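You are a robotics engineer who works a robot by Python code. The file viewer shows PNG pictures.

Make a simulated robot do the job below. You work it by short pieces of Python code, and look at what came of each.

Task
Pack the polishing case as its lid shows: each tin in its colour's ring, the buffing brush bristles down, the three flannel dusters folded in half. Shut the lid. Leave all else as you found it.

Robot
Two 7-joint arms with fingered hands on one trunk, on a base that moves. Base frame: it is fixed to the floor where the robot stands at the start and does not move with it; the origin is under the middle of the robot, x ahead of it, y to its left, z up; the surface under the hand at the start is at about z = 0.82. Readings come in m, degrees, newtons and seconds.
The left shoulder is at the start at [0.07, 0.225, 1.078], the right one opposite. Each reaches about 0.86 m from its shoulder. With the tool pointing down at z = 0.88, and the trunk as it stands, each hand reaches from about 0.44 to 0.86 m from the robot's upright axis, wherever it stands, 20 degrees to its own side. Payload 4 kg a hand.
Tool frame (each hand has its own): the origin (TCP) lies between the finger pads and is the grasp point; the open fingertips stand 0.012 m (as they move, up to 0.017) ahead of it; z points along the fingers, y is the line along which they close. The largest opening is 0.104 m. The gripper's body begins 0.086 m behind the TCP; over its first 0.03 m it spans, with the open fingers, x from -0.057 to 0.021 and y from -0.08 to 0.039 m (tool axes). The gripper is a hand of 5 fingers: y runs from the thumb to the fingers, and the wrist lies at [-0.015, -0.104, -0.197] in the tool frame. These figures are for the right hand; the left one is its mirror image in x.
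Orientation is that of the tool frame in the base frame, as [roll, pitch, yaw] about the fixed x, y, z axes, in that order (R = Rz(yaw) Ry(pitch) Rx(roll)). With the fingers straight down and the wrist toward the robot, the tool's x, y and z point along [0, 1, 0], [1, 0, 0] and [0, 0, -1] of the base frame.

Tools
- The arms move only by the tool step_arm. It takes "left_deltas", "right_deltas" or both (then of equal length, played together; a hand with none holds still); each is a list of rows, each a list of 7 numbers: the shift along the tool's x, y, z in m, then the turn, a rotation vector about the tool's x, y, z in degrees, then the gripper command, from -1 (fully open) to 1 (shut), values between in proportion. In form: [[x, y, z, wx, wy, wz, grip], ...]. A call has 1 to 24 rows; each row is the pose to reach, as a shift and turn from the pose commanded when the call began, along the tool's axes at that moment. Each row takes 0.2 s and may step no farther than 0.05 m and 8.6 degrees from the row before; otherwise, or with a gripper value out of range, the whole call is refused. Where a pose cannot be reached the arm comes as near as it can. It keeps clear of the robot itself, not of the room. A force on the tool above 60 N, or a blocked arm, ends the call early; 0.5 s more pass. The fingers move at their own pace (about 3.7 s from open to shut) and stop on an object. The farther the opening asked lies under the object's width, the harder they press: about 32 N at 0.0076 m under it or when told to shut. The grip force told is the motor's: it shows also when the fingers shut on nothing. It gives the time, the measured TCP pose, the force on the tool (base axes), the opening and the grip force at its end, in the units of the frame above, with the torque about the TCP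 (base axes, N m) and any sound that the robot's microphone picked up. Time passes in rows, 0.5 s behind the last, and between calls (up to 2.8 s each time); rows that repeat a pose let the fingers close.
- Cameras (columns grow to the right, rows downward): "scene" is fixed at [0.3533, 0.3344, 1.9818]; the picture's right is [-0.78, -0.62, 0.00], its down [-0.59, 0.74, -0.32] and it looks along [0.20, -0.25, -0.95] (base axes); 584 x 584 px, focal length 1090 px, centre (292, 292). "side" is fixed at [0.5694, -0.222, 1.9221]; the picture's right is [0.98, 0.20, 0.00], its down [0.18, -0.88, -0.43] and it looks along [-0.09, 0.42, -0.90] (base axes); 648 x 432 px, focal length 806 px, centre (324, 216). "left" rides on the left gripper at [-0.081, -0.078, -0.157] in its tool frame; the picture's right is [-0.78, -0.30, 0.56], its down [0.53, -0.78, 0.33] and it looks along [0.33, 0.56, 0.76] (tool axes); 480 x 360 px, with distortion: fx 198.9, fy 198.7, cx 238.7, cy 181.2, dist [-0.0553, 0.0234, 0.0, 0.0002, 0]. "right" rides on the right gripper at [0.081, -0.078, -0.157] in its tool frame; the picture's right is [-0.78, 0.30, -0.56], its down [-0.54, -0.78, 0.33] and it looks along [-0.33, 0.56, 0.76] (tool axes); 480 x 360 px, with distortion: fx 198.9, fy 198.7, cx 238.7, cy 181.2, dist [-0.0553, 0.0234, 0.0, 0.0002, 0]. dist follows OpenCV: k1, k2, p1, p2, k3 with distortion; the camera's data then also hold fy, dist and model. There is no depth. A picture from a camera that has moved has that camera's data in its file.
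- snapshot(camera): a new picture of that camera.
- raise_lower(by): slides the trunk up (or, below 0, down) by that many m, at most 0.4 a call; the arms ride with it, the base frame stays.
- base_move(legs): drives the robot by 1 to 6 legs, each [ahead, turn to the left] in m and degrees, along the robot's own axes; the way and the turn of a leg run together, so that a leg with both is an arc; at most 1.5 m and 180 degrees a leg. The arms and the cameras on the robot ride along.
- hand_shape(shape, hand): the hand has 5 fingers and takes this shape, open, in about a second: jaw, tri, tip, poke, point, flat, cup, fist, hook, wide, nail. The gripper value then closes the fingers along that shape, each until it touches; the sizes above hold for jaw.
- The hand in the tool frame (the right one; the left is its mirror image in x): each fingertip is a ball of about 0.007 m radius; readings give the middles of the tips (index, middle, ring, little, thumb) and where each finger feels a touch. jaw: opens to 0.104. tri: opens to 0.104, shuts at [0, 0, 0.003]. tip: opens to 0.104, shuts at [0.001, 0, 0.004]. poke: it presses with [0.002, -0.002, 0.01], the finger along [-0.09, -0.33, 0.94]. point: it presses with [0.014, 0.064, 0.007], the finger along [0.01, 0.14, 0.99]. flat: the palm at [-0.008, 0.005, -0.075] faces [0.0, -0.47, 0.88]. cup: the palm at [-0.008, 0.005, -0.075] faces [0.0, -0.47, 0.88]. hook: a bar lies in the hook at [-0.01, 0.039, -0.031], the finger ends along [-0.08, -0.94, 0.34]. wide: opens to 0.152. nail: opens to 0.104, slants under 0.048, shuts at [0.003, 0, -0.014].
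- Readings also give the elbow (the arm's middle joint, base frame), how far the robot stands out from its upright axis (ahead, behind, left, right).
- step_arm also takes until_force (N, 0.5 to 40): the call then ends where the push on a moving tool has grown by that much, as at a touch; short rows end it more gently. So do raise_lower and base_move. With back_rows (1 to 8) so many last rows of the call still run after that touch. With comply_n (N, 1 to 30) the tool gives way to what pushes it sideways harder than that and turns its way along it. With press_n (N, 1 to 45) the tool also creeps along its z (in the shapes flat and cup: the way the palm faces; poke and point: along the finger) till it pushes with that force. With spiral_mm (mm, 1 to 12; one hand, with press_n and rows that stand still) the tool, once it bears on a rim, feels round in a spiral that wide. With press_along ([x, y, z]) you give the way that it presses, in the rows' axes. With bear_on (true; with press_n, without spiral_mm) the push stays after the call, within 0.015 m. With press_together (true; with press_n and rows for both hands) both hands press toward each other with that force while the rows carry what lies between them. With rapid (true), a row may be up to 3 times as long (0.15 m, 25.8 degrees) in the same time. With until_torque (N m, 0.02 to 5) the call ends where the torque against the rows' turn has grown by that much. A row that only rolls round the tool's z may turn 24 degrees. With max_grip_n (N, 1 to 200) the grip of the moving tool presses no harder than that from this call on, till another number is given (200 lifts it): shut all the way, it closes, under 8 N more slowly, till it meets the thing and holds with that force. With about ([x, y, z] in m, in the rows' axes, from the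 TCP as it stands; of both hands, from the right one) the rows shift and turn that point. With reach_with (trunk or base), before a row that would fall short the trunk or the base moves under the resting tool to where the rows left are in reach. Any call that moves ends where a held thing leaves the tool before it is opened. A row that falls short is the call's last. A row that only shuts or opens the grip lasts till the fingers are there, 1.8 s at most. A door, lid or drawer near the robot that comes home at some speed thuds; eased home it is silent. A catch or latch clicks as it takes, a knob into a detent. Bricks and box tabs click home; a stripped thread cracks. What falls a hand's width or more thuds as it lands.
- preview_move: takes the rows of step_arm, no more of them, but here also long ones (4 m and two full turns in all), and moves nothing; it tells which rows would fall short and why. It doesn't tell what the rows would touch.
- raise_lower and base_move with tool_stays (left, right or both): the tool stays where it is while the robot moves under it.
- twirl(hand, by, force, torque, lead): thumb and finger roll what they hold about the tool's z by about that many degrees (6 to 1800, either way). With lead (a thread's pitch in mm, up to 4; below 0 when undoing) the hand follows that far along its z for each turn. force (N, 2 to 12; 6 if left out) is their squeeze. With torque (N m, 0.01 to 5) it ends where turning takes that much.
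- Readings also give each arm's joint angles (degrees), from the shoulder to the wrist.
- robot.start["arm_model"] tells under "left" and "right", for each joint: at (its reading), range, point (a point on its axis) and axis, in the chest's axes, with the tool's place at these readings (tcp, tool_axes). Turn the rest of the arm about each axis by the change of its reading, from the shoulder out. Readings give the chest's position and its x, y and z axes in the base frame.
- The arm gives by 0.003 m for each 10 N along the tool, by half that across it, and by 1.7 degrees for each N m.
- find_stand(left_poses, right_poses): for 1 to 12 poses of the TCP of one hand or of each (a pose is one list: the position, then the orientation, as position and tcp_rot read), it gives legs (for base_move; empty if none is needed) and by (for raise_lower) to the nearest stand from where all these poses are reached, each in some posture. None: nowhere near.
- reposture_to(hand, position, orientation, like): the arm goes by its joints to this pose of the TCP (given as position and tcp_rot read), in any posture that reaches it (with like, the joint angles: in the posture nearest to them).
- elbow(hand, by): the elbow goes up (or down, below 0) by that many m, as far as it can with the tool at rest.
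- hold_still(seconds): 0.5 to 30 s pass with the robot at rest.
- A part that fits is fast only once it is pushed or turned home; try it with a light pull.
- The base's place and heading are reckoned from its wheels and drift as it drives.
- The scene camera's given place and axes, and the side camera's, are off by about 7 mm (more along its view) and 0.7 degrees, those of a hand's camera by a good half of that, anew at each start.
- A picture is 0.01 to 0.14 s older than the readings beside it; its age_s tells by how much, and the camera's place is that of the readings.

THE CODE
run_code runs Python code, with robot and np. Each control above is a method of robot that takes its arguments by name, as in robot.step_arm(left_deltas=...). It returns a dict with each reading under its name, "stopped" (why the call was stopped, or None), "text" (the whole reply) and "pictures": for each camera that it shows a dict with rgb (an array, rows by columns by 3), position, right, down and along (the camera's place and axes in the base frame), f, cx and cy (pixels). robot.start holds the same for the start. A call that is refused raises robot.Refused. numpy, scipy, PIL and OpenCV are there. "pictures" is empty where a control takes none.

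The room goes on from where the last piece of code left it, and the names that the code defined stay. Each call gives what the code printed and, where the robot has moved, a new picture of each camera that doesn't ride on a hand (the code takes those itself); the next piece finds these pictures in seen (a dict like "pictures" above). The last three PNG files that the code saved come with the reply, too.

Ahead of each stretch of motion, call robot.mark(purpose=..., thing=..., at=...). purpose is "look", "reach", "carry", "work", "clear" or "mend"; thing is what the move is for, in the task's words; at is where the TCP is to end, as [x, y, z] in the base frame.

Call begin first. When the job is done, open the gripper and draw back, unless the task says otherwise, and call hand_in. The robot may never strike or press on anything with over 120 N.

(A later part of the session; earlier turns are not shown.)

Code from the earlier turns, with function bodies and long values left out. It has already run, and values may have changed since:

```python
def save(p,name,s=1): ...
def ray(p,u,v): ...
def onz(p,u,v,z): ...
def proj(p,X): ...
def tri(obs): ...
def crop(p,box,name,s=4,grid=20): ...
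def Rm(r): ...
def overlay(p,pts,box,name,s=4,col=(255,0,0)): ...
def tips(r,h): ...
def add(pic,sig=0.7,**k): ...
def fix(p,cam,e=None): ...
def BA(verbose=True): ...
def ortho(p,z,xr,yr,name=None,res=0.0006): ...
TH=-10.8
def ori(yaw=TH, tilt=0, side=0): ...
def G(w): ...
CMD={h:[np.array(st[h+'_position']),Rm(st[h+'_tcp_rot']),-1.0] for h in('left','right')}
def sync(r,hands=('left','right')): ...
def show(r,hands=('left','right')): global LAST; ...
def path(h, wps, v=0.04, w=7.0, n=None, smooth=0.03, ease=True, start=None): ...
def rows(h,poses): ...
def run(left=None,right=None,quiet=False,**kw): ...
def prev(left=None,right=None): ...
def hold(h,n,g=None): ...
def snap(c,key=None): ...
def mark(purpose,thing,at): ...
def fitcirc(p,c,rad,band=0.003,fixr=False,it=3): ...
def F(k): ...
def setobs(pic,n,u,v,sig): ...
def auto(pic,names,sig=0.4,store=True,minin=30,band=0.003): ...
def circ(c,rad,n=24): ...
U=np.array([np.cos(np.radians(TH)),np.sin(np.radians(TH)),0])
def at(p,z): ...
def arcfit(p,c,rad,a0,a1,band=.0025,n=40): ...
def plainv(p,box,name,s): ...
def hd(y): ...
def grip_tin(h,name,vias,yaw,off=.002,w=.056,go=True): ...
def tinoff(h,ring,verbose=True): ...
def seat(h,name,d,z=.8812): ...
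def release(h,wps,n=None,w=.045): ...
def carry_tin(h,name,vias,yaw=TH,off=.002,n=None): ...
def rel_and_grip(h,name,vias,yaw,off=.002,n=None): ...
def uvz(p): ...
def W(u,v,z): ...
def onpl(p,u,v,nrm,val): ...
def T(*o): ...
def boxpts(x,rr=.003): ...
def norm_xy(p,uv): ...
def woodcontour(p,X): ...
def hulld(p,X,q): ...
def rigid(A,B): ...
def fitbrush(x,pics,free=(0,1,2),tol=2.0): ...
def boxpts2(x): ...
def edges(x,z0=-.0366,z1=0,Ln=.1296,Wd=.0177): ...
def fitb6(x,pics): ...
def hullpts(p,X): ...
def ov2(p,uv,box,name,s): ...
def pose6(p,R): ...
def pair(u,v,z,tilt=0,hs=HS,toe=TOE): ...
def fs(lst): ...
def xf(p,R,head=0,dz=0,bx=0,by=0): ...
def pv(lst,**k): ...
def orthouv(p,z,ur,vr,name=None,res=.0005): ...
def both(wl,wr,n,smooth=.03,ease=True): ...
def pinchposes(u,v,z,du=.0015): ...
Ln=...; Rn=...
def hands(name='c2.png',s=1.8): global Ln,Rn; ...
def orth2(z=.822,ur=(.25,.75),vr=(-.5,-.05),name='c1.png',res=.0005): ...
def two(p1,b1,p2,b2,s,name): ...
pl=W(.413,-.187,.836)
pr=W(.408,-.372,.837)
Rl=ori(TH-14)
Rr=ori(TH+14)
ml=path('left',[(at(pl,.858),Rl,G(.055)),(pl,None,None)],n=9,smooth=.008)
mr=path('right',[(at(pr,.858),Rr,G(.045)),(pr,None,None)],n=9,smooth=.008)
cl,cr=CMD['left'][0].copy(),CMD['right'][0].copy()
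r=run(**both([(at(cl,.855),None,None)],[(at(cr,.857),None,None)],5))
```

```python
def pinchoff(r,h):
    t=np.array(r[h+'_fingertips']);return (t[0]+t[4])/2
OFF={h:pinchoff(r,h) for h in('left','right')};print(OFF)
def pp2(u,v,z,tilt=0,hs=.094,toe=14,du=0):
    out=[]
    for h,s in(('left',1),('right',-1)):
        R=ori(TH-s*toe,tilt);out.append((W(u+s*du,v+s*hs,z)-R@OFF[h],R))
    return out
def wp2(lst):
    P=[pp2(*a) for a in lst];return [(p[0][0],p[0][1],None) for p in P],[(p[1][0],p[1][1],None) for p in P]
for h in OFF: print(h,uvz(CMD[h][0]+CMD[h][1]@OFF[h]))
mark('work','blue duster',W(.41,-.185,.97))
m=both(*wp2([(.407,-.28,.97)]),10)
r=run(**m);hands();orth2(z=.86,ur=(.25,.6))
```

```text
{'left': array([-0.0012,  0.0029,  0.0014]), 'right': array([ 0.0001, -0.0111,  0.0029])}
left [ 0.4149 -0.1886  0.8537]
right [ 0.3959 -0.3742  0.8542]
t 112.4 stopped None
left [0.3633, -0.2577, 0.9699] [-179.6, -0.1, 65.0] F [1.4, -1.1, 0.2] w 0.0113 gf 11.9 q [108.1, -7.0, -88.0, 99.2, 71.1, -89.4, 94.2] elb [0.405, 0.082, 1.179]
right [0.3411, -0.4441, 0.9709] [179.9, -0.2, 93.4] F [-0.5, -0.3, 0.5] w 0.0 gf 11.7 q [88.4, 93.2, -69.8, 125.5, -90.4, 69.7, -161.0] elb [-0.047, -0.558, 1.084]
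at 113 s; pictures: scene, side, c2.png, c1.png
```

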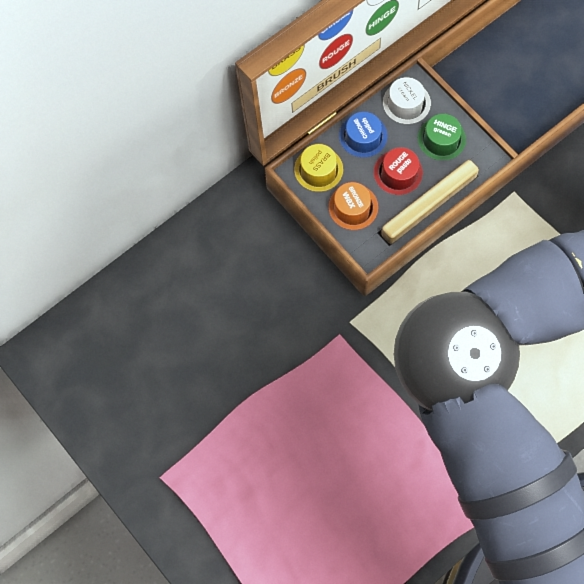

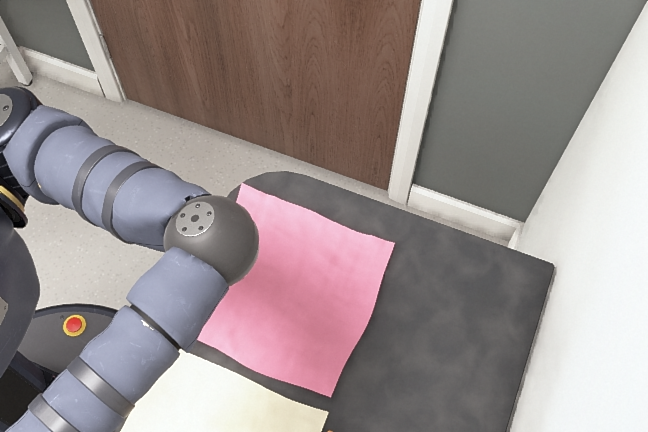

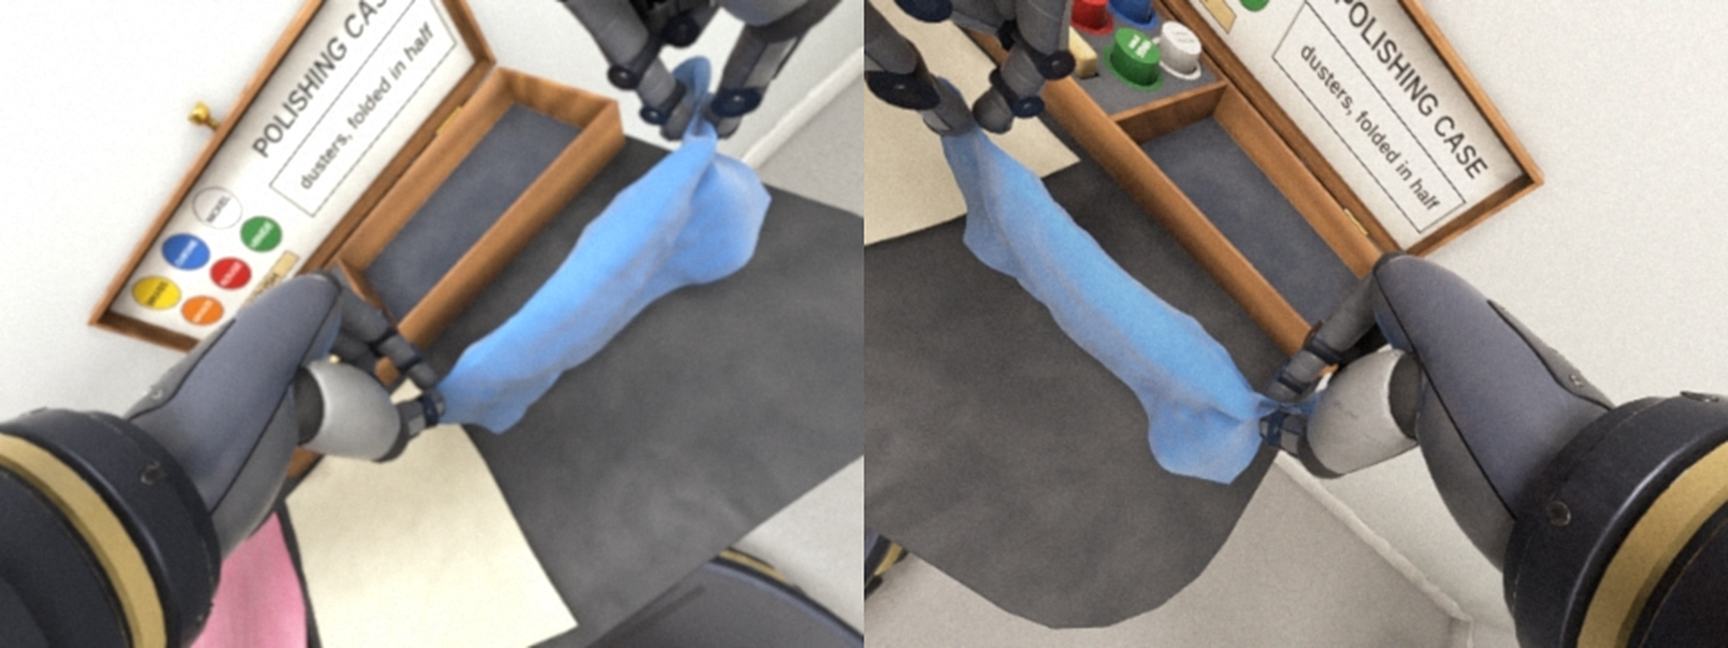

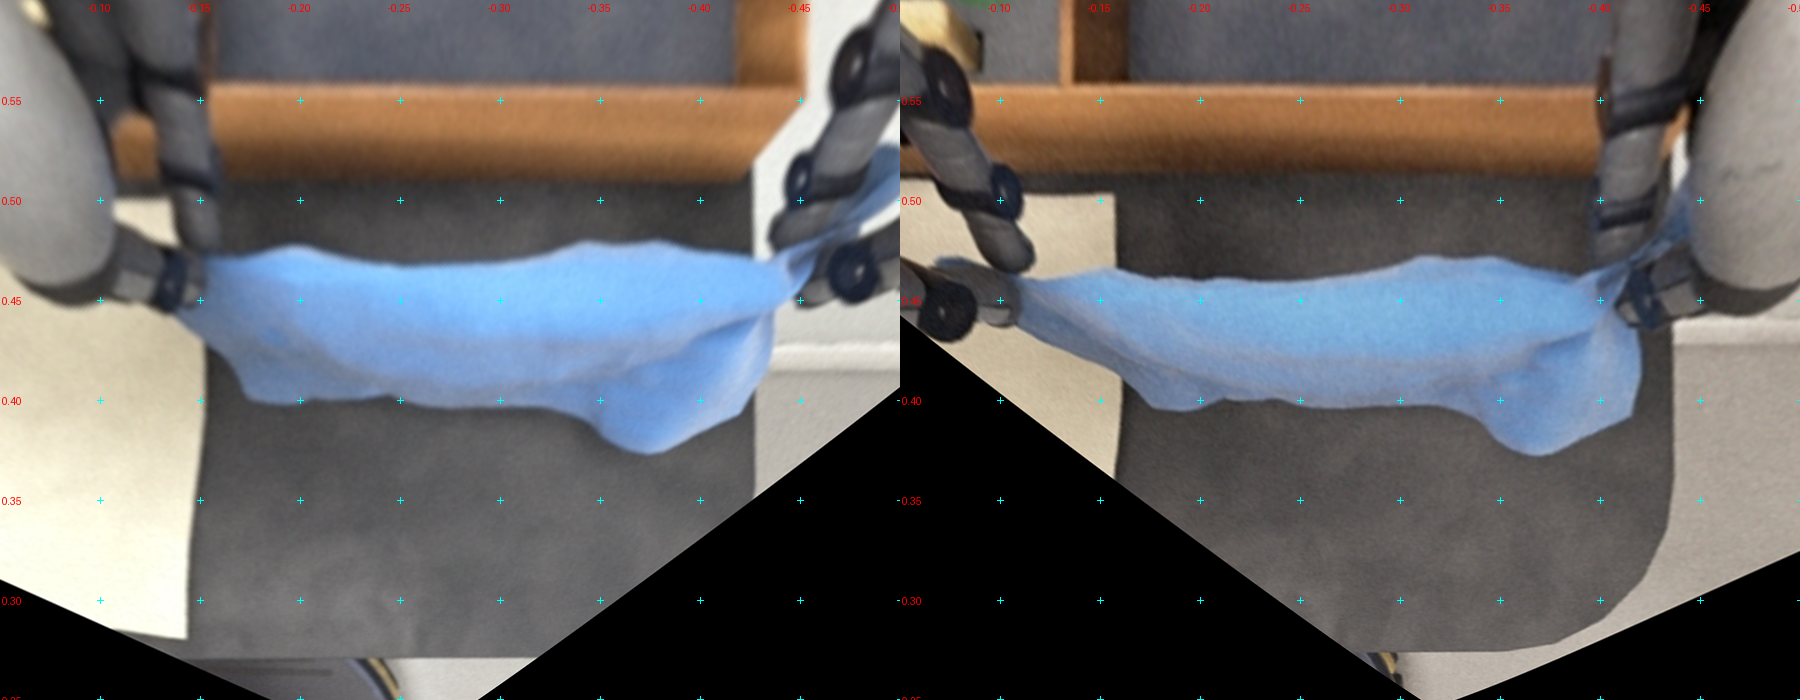

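```python
mark('carry','blue duster',W(.68,-.195,.86))
m=both(*wp2([(.48,-.29,.962,6,.095),(.555,-.29,.938,16,.0955),(.62,-.29,.912,22,.0955)]),14)
q=prev(**both(*wp2([(.48,-.29,.962,6,.095),(.555,-.29,.938,16,.0955),(.62,-.29,.912,22,.0955),(.66,-.29,.885,25,.0955),(.68,-.29,.857,25,.0955)]),20))
if 'every row is in reach' in q['text']:
    r=run(**m);hands();orth2(z=.87,ur=(.45,.75))
```

```text
every row is in reach
left fingertips at the last pose, as now bent (base frame): [[0.638, -0.323, 0.857], [0.609, -0.299, 0.906], [0.612, -0.282, 0.913], [0.613, -0.269, 0.917], [0.625, -0.317, 0.852]]
right fingertips at the last pose, as now bent (base frame): [[0.603, -0.502, 0.86], [0.579, -0.514, 0.916], [0.576, -0.532, 0.922], [0.573, -0.544, 0.926], [0.591, -0.507, 0.854]]
t 115.8 stopped None
left [0.5706, -0.3063, 0.9093] [158.1, -0.3, 64.9] F [0.8, 1.2, 1.4] w 0.0113 gf 11.5 q [89.1, -5.1, -93.1, 77.0, 31.8, -70.7, 81.4] elb [0.425, 0.089, 1.071]
right [0.5473, -0.4937, 0.918] [157.8, 0.0, 93.4] F [-0.2, 0.6, -0.4] w 0.0 gf 12.6 q [79.1, 72.7, -79.1, 96.6, -106.2, 32.5, -164.8] elb [0.069, -0.561, 1.058]
at 116 s; pictures: scene, side, c2.png, c1.png
```

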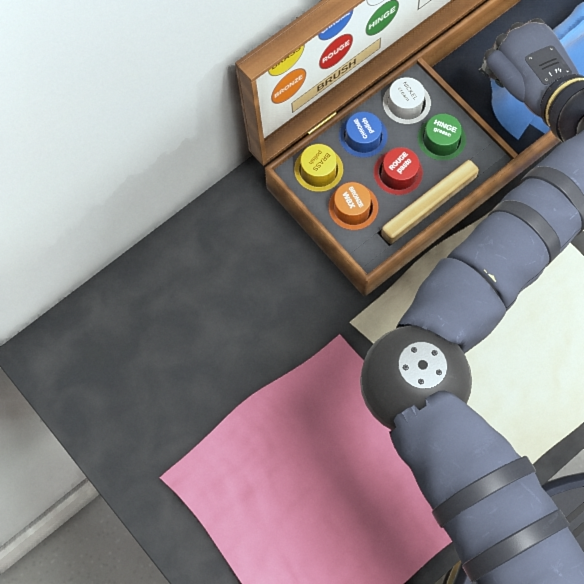

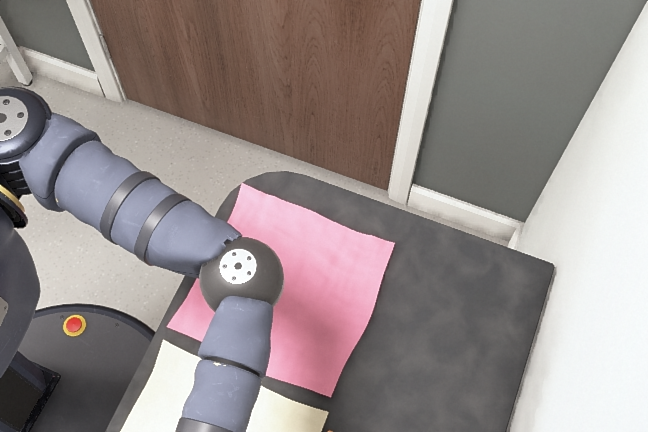

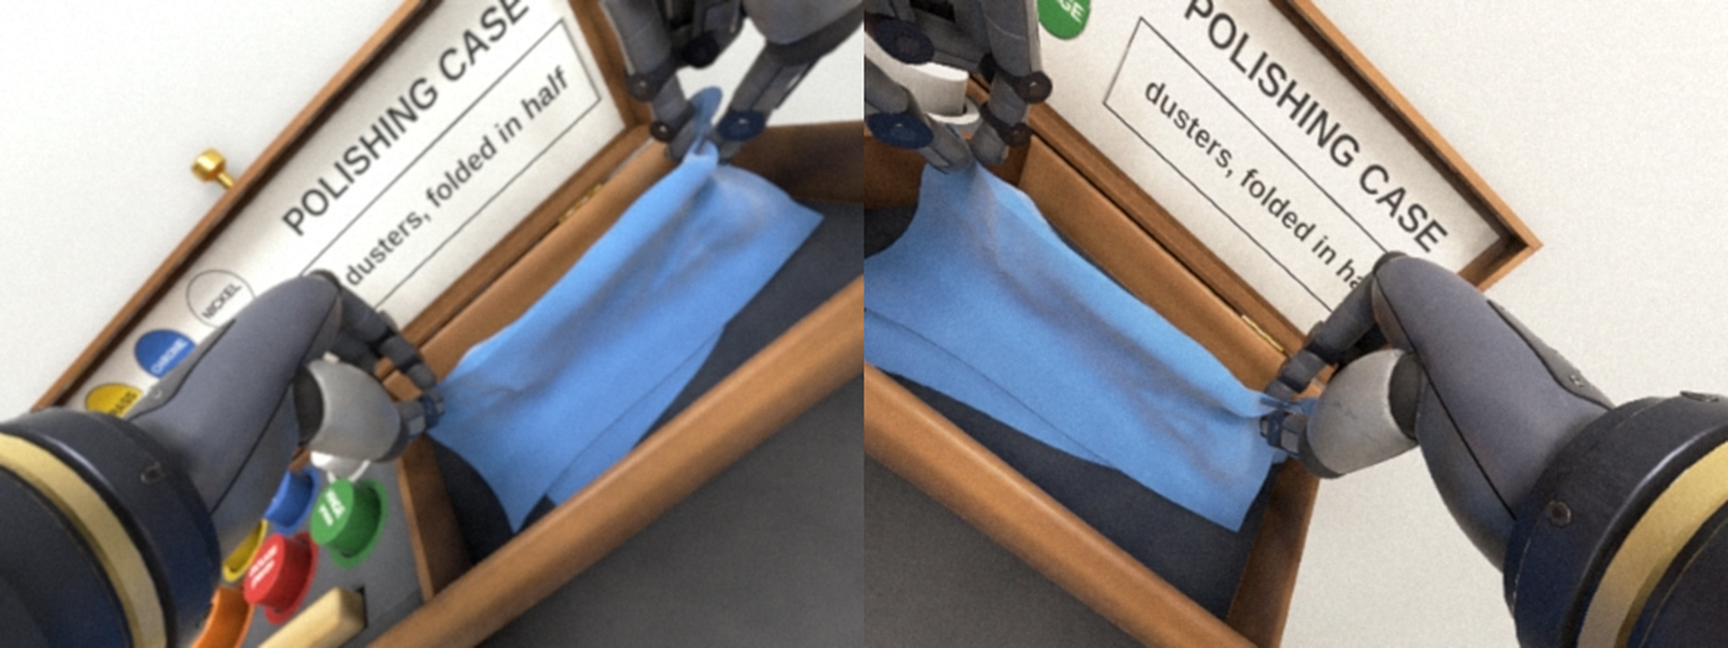

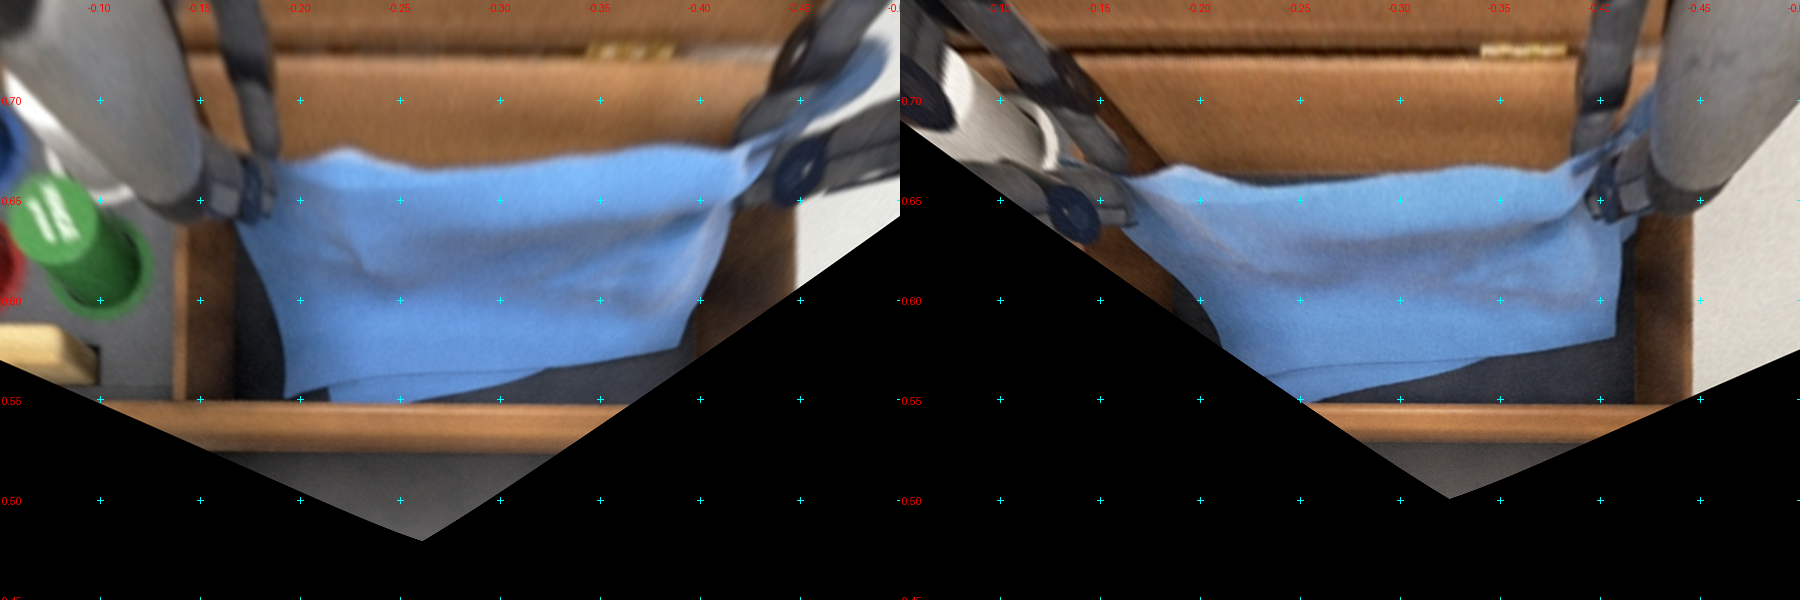

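```python
mark('carry','blue duster',W(.676,-.195,.85))
r=run(**both(*wp2([(.662,-.29,.885,25,.0955),(.677,-.29,.85,25,.0955)]),9,smooth=.015))
def letgo(u,v,z,hs=.0955):
    global OFF
    OFF={'left':np.zeros(3),'right':np.zeros(3)}
    wl,wr=wp2([(u-.004,v,z+.004,25,hs),(u-.008,v,z+.02,25,hs),(u-.03,v,z+.065,20,hs),(u-.08,v,z+.11,12,hs)])
    out={}
    for h,w in(('left',wl),('right',wr)):
        a=path(h,[(w[0][0],w[0][1],G(.026))],n=4,ease=False)
        out[h]=a+path(h,[(p,R,G(.032)) for p,R,_ in w[1:]],start=a[-1],n=9,smooth=.015)
    return out
mark('clear','blue duster',W(.60,-.195,.96))
r=run(**letgo(.677,-.29,.85));hands();orth2(z=.832,ur=(.5,.75))
```

```text
t 118.3 stopped None
left [0.6264, -0.3174, 0.8476] [155.0, -0.3, 64.8] F [2.4, 1.9, -0.5] w 0.0113 gf 11.9 q [79.5, -7.9, -92.7, 62.1, 20.5, -58.9, 79.1] elb [0.4131, 0.075, 1.017]
right [0.6033, -0.5037, 0.8568] [154.7, -0.2, 93.5] F [-2.3, 0.6, 0.7] w 0.0 gf 12.1 q [72.8, 63.1, -80.8, 82.4, -105.3, 20.8, -170.3] elb [0.118, -0.547, 1.031]
t 121.3 stopped None
left [0.5502, -0.3051, 0.9578] [168.4, -0.2, 64.8] F [0.8, 0.5, 0.4] w 0.0307 gf 0.1 q [93.9, -7.2, -85.3, 72.6, 47.2, -76.8, 70.4] elb [0.42, 0.078, 1.101]
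right [0.5141, -0.4904, 0.9596] [167.7, -0.3, 93.6] F [-0.5, -0.5, 0.3] w 0.0322 gf 0.2 q [86.9, 73.0, -77.0, 97.7, -98.1, 51.5, -168.5] elb [0.069, -0.562, 1.076]
at 121 s; pictures: scene, side, c2.png, c1.png
```

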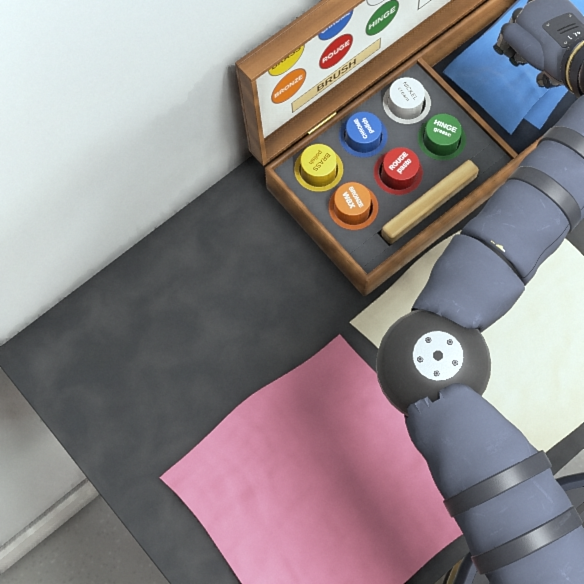

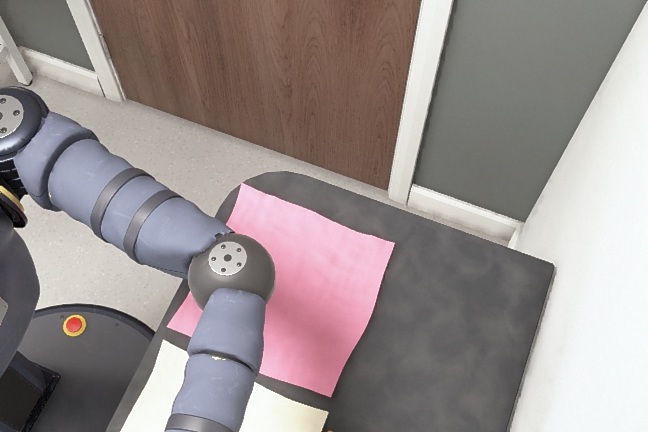

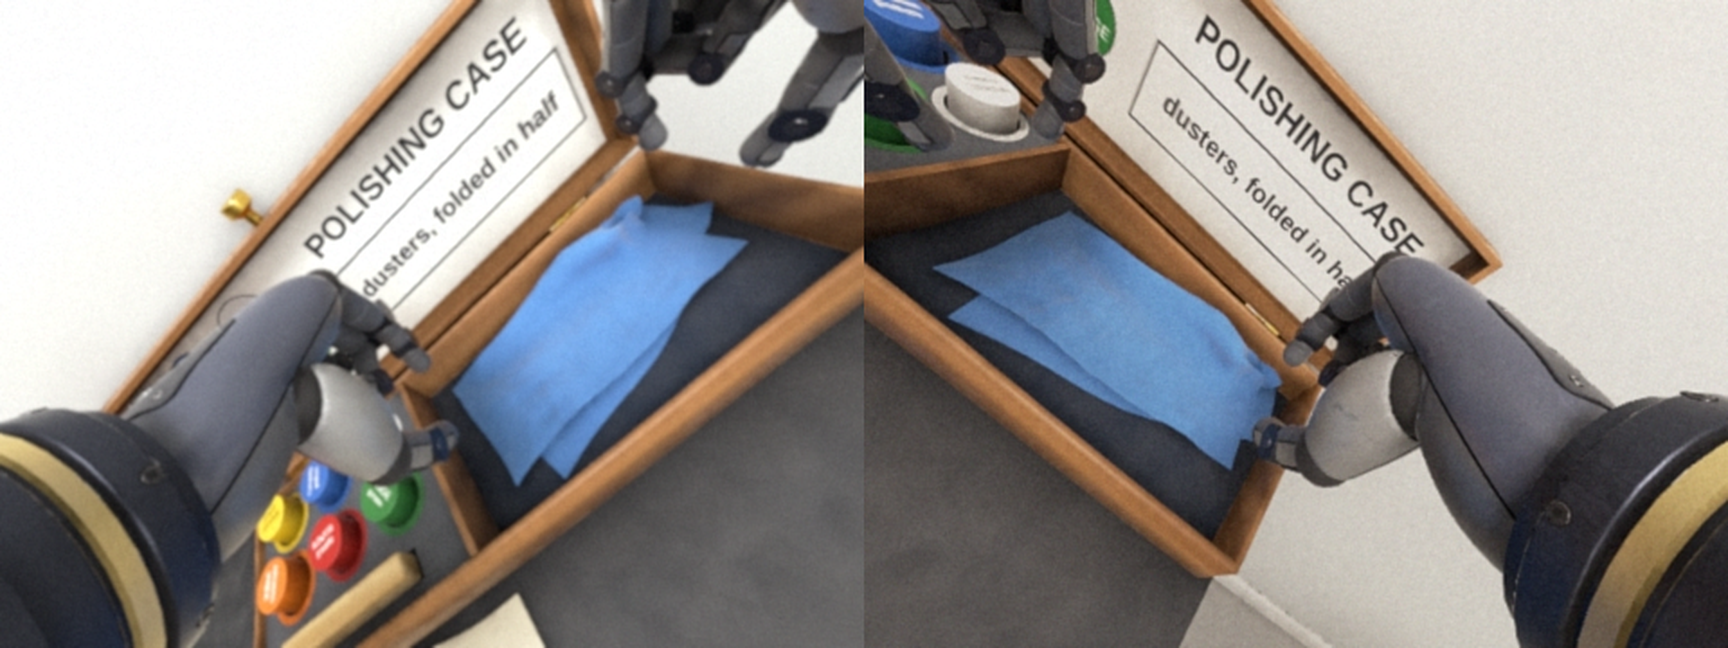

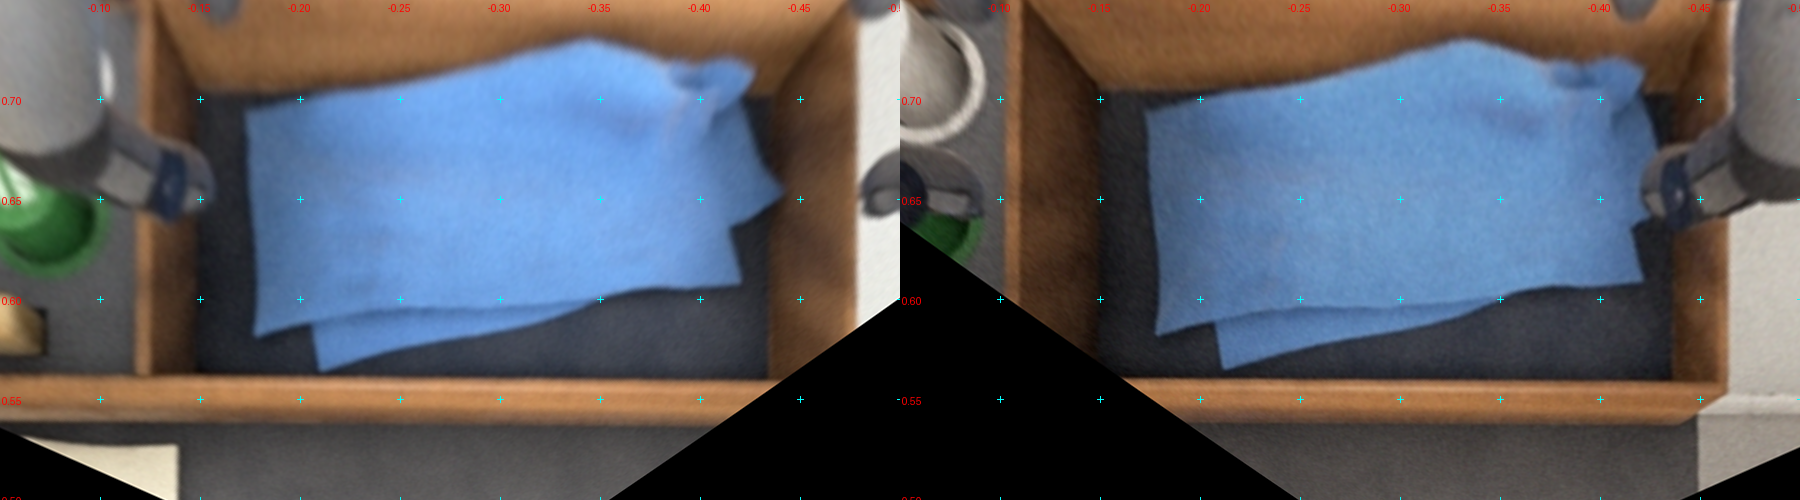

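```python
TO=5;Rl=ori(TH-TO);Rr=ori(TH+TO);pl=W(.616,-.190,.843);pr=W(.633,-.405,.843)
ml=path('left',[(at(pl,.89),Rl,G(.036)),(pl,None,None)],n=9,smooth=.015);mr=path('right',[(at(pr,.89),Rr,G(.028)),(pr,None,None)],n=9,smooth=.015)
q=prev(left=ml+[(W(.60,-.19,1.05),Rl,0),(W(.695,-.185,.93),ori(TH-TO,22),0),(W(.595,-.185,.845),ori(TH-TO,5),0)],
       right=mr+[(W(.60,-.405,1.05),Rr,0),(W(.695,-.40,.93),ori(TH+TO,22),0),(W(.595,-.40,.845),ori(TH+TO,5),0)])
if 'every row is in reach' in q['text']:
    mark('mend','blue duster',at(pl,.838))
    r=run(left=ml,right=mr);print(r['left_fingertips'],r['right_fingertips']);hands();orth2(z=.83,ur=(.5,.75))
```

```text
every row is in reach
left fingertips at the last pose, as now bent (base frame): [[0.573, -0.301, 0.841], [0.545, -0.284, 0.889], [0.546, -0.267, 0.897], [0.548, -0.255, 0.904], [0.527, -0.288, 0.838]]
right fingertips at the last pose, as now bent (base frame): [[0.534, -0.506, 0.842], [0.502, -0.512, 0.891], [0.497, -0.528, 0.898], [0.494, -0.539, 0.905], [0.487, -0.501, 0.839]]
t 123.5 stopped None
left [0.5694, -0.3031, 0.841] [-179.8, -0.2, 74.0] F [1.4, -0.4, 2.3] w 0.0353 gf 0.1 q [84.4, -14.3, -88.8, 53.7, 50.0, -74.0, 69.3] elb [0.401, 0.041, 1.047]
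right [0.5474, -0.5157, 0.8425] [179.6, -0.1, 84.7] F [-0.5, 0.1, 0.8] w 0.0288 gf 0.1 q [79.8, 61.5, -82.0, 82.0, -104.8, 52.2, -162.9] elb [0.131, -0.545, 1.049]
[[-0.0005, 0.0259, 0.0045], [0.0084, -0.0043, -0.0468], [0.0245, -0.0073, -0.0551], [0.0374, -0.0079, -0.0629], [-0.0005, -0.0252, 0.0025]] [[0.0001, 0.02, 0.0038], [-0.0098, -0.004, -0.0476], [-0.0253, -0.007, -0.0552], [-0.0363, -0.0081, -0.0614], [-0.0002, -0.0216, 0.0032]]
at 123 s; pictures: scene, side, c2.png, c1.png
```

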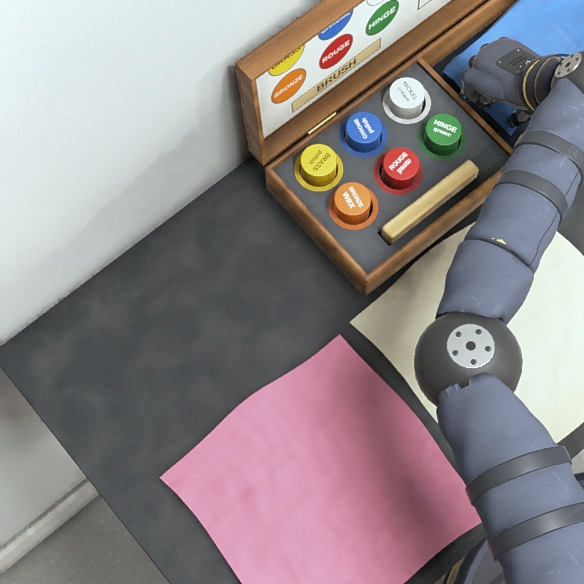

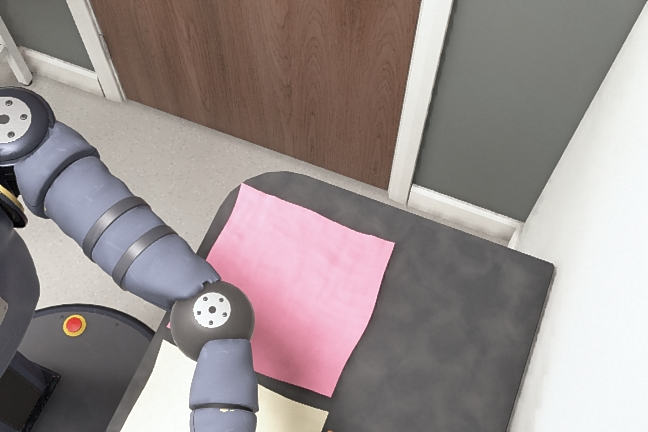

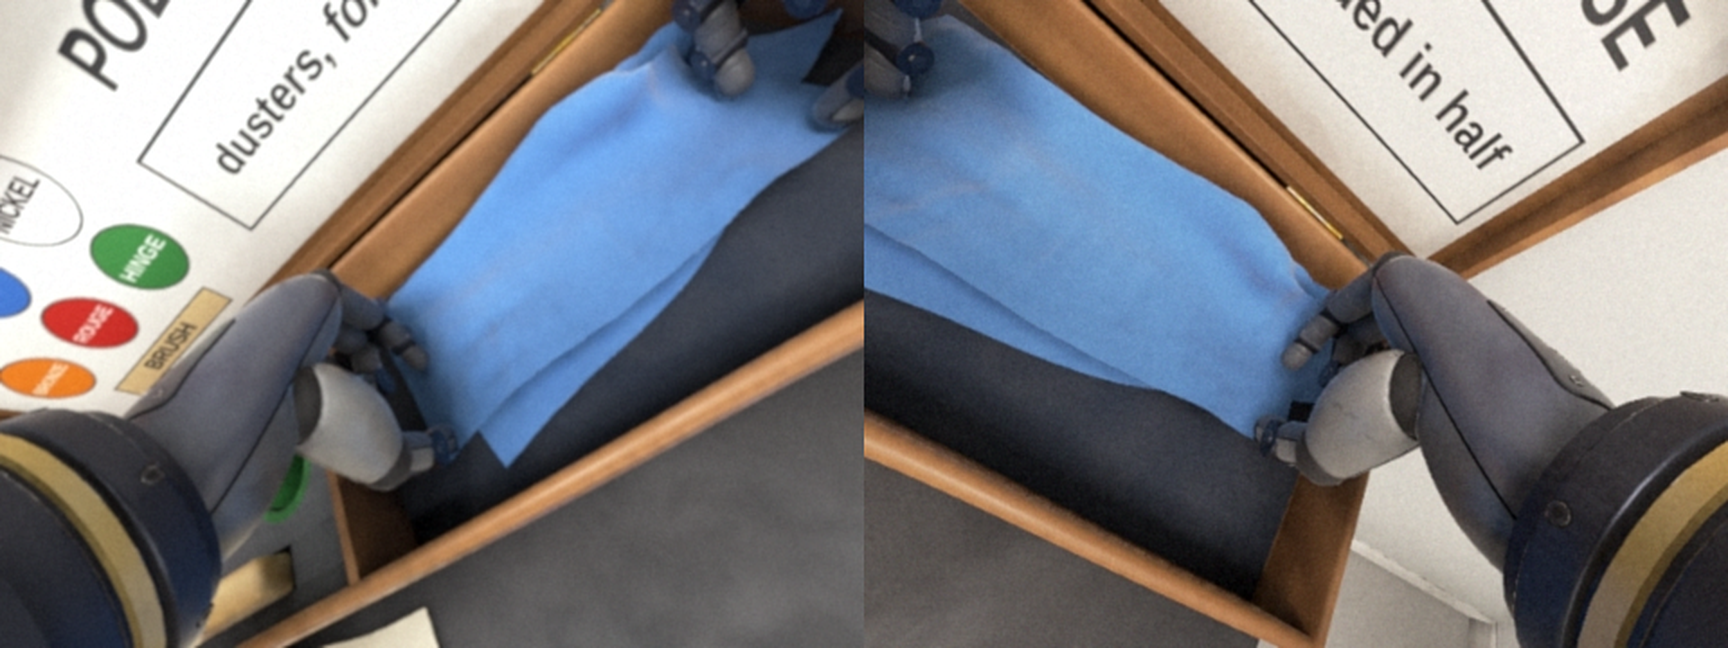

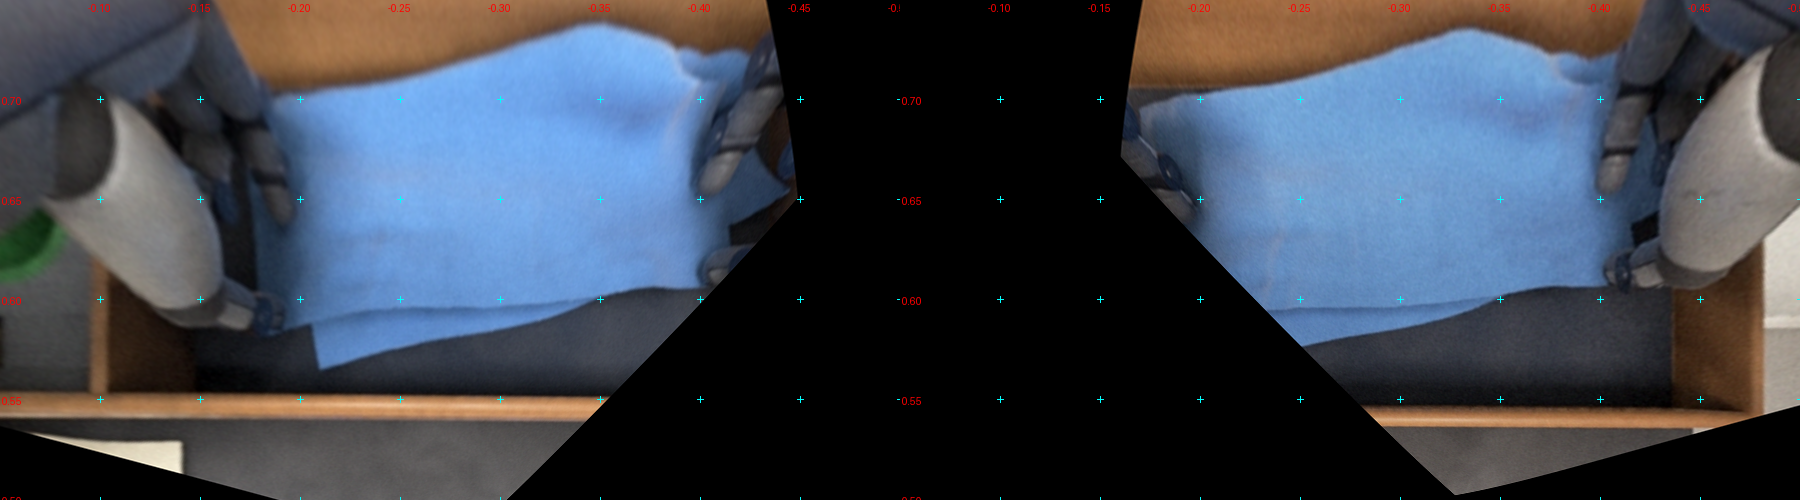

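```python
def sweep(h,w0,n=6,tilt=3.5,frac=.5,yaw=None):
    c,R,_=CMD[h];yw=np.degrees(np.arctan2(R[1,1],R[0,1])) if yaw is None else yaw;R1=ori(yw,tilt)
    pp=[(c,R1,G(w0))]*4
    for i in range(1,n+1):
        w=w0*(1-i/n);pp.append((c+hd(yw)*(w0-w)*frac,R1,min(G(w),.98)))
    return pp+[pp[-1]]
mark('mend','blue duster',at(pl+.018*U,.838))
r=run(left=sweep('left',.036),right=sweep('right',.028),press_n=4.5,max_grip_n=12)
print(r['left_fingertips'],r['right_fingertips']);hands();orth2(z=.83,ur=(.5,.75))
```

```text
t 126.2 stopped None
left [0.5859, -0.3086, 0.8406] [176.5, -0.2, 73.9] F [0.2, -0.4, 5.4] w 0.0 gf 0.1 q [83.9, -15.3, -89.7, 51.1, 46.7, -71.0, 69.6] elb [0.398, 0.036, 1.044]
right [0.5609, -0.5169, 0.8424] [176.2, -0.2, 84.7] F [-2.3, 1.6, 4.5] w 0.0 gf 8.4 q [78.7, 60.9, -81.4, 81.0, -106.3, 48.3, -162.5] elb [0.134, -0.544, 1.045]
[[-0.0021, 0.0054, 0.0044], [0.0084, -0.0043, -0.0468], [0.0245, -0.0073, -0.0551], [0.0357, -0.0078, -0.0619], [0.0003, -0.007, 0.0039]] [[0.0018, 0.0061, 0.0045], [-0.0098, -0.004, -0.0476], [-0.0253, -0.007, -0.0552], [-0.0363, -0.0081, -0.0614], [0.0001, -0.009, 0.0041]]
at 126 s; pictures: scene, side, c2.png, c1.png
```

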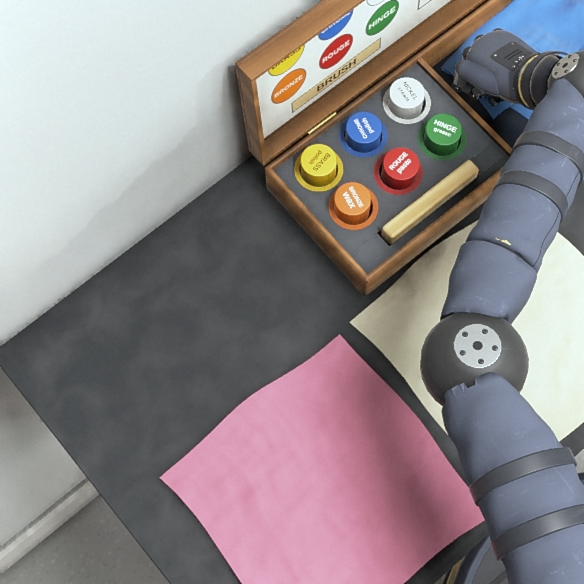

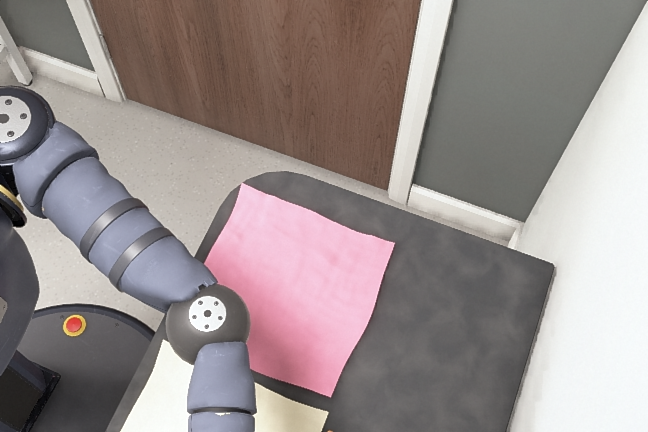

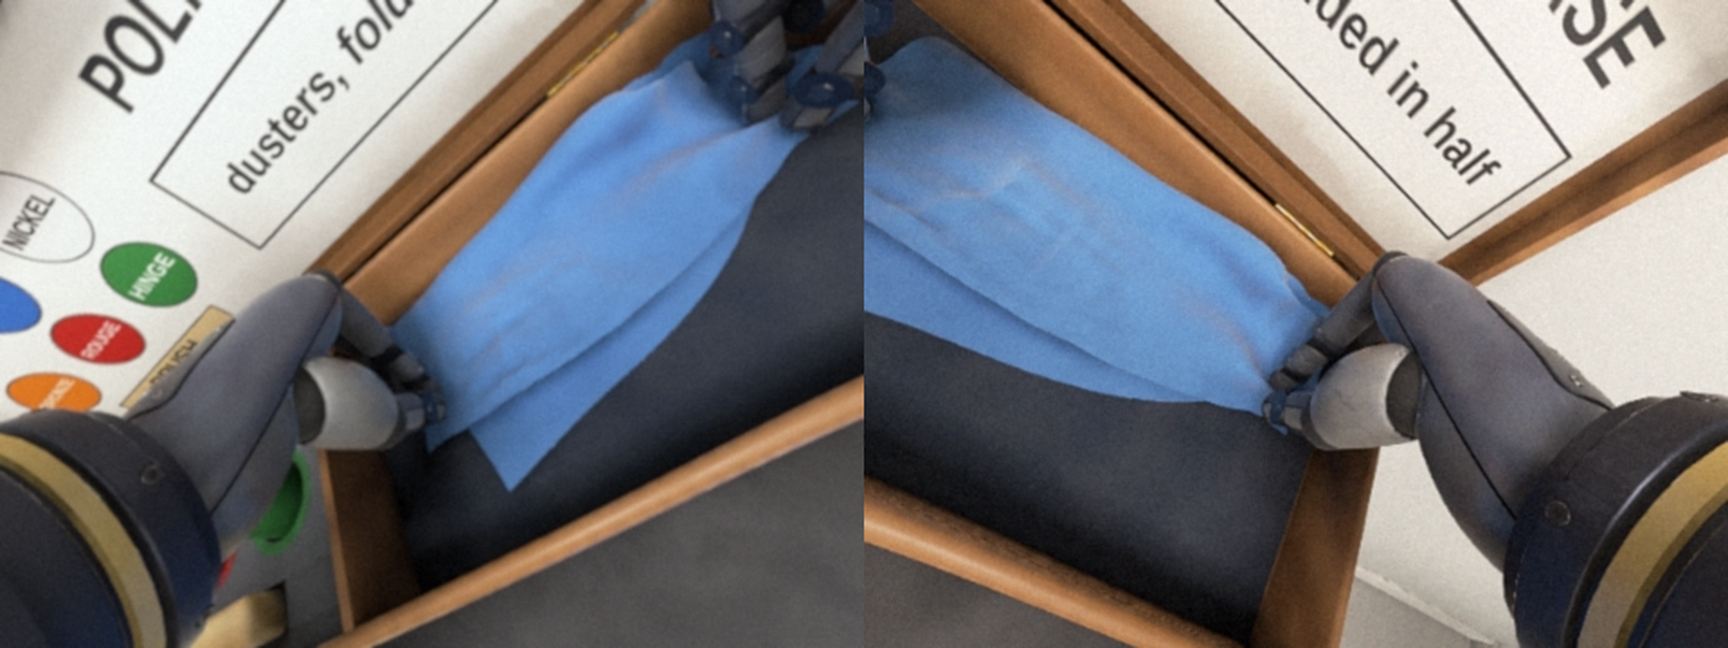

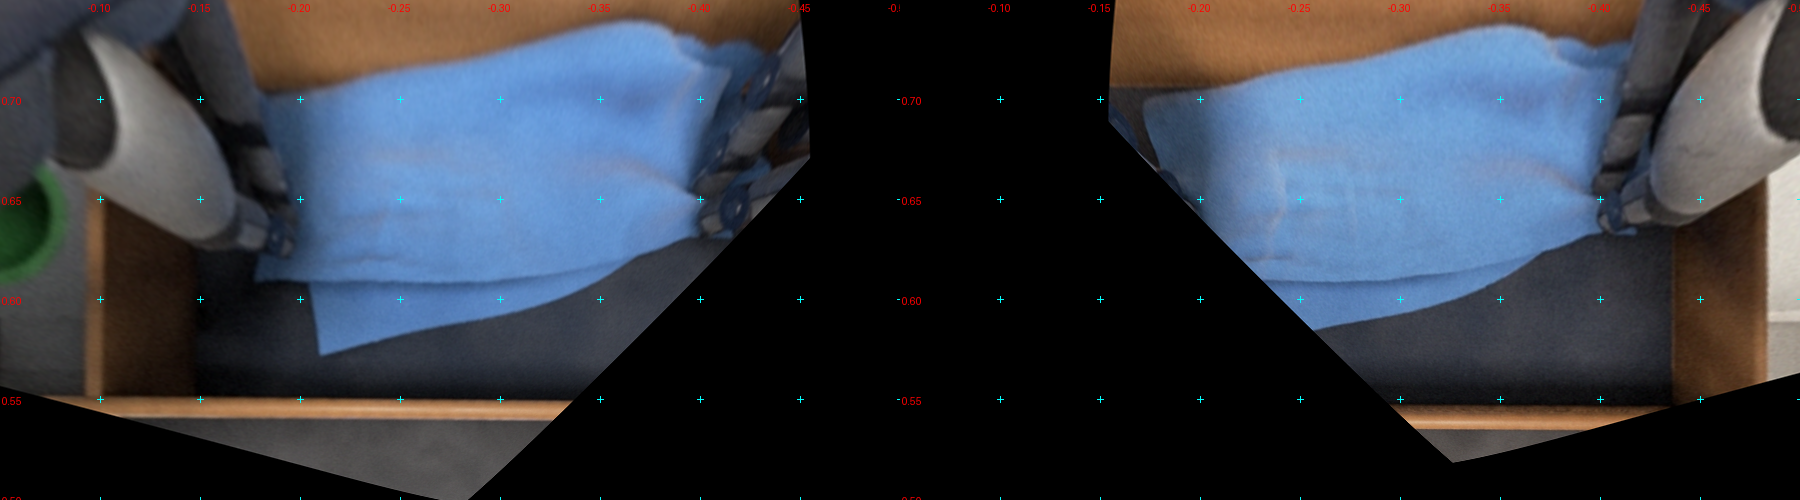

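```python
def gam(p,g=.7):
    q=dict(p);q['rgb']=(255*(p['rgb']/255.)**g).astype(np.uint8);return q
two(gam(Ln),(200,180,290,270),gam(Ln),(390,10,480,100),9,'c1.png')
two(gam(Rn),(0,0,90,90),gam(Rn),(190,175,280,265),9,'c2.png')
```

```text
at 126 s; pictures: c1.png, c2.png
```

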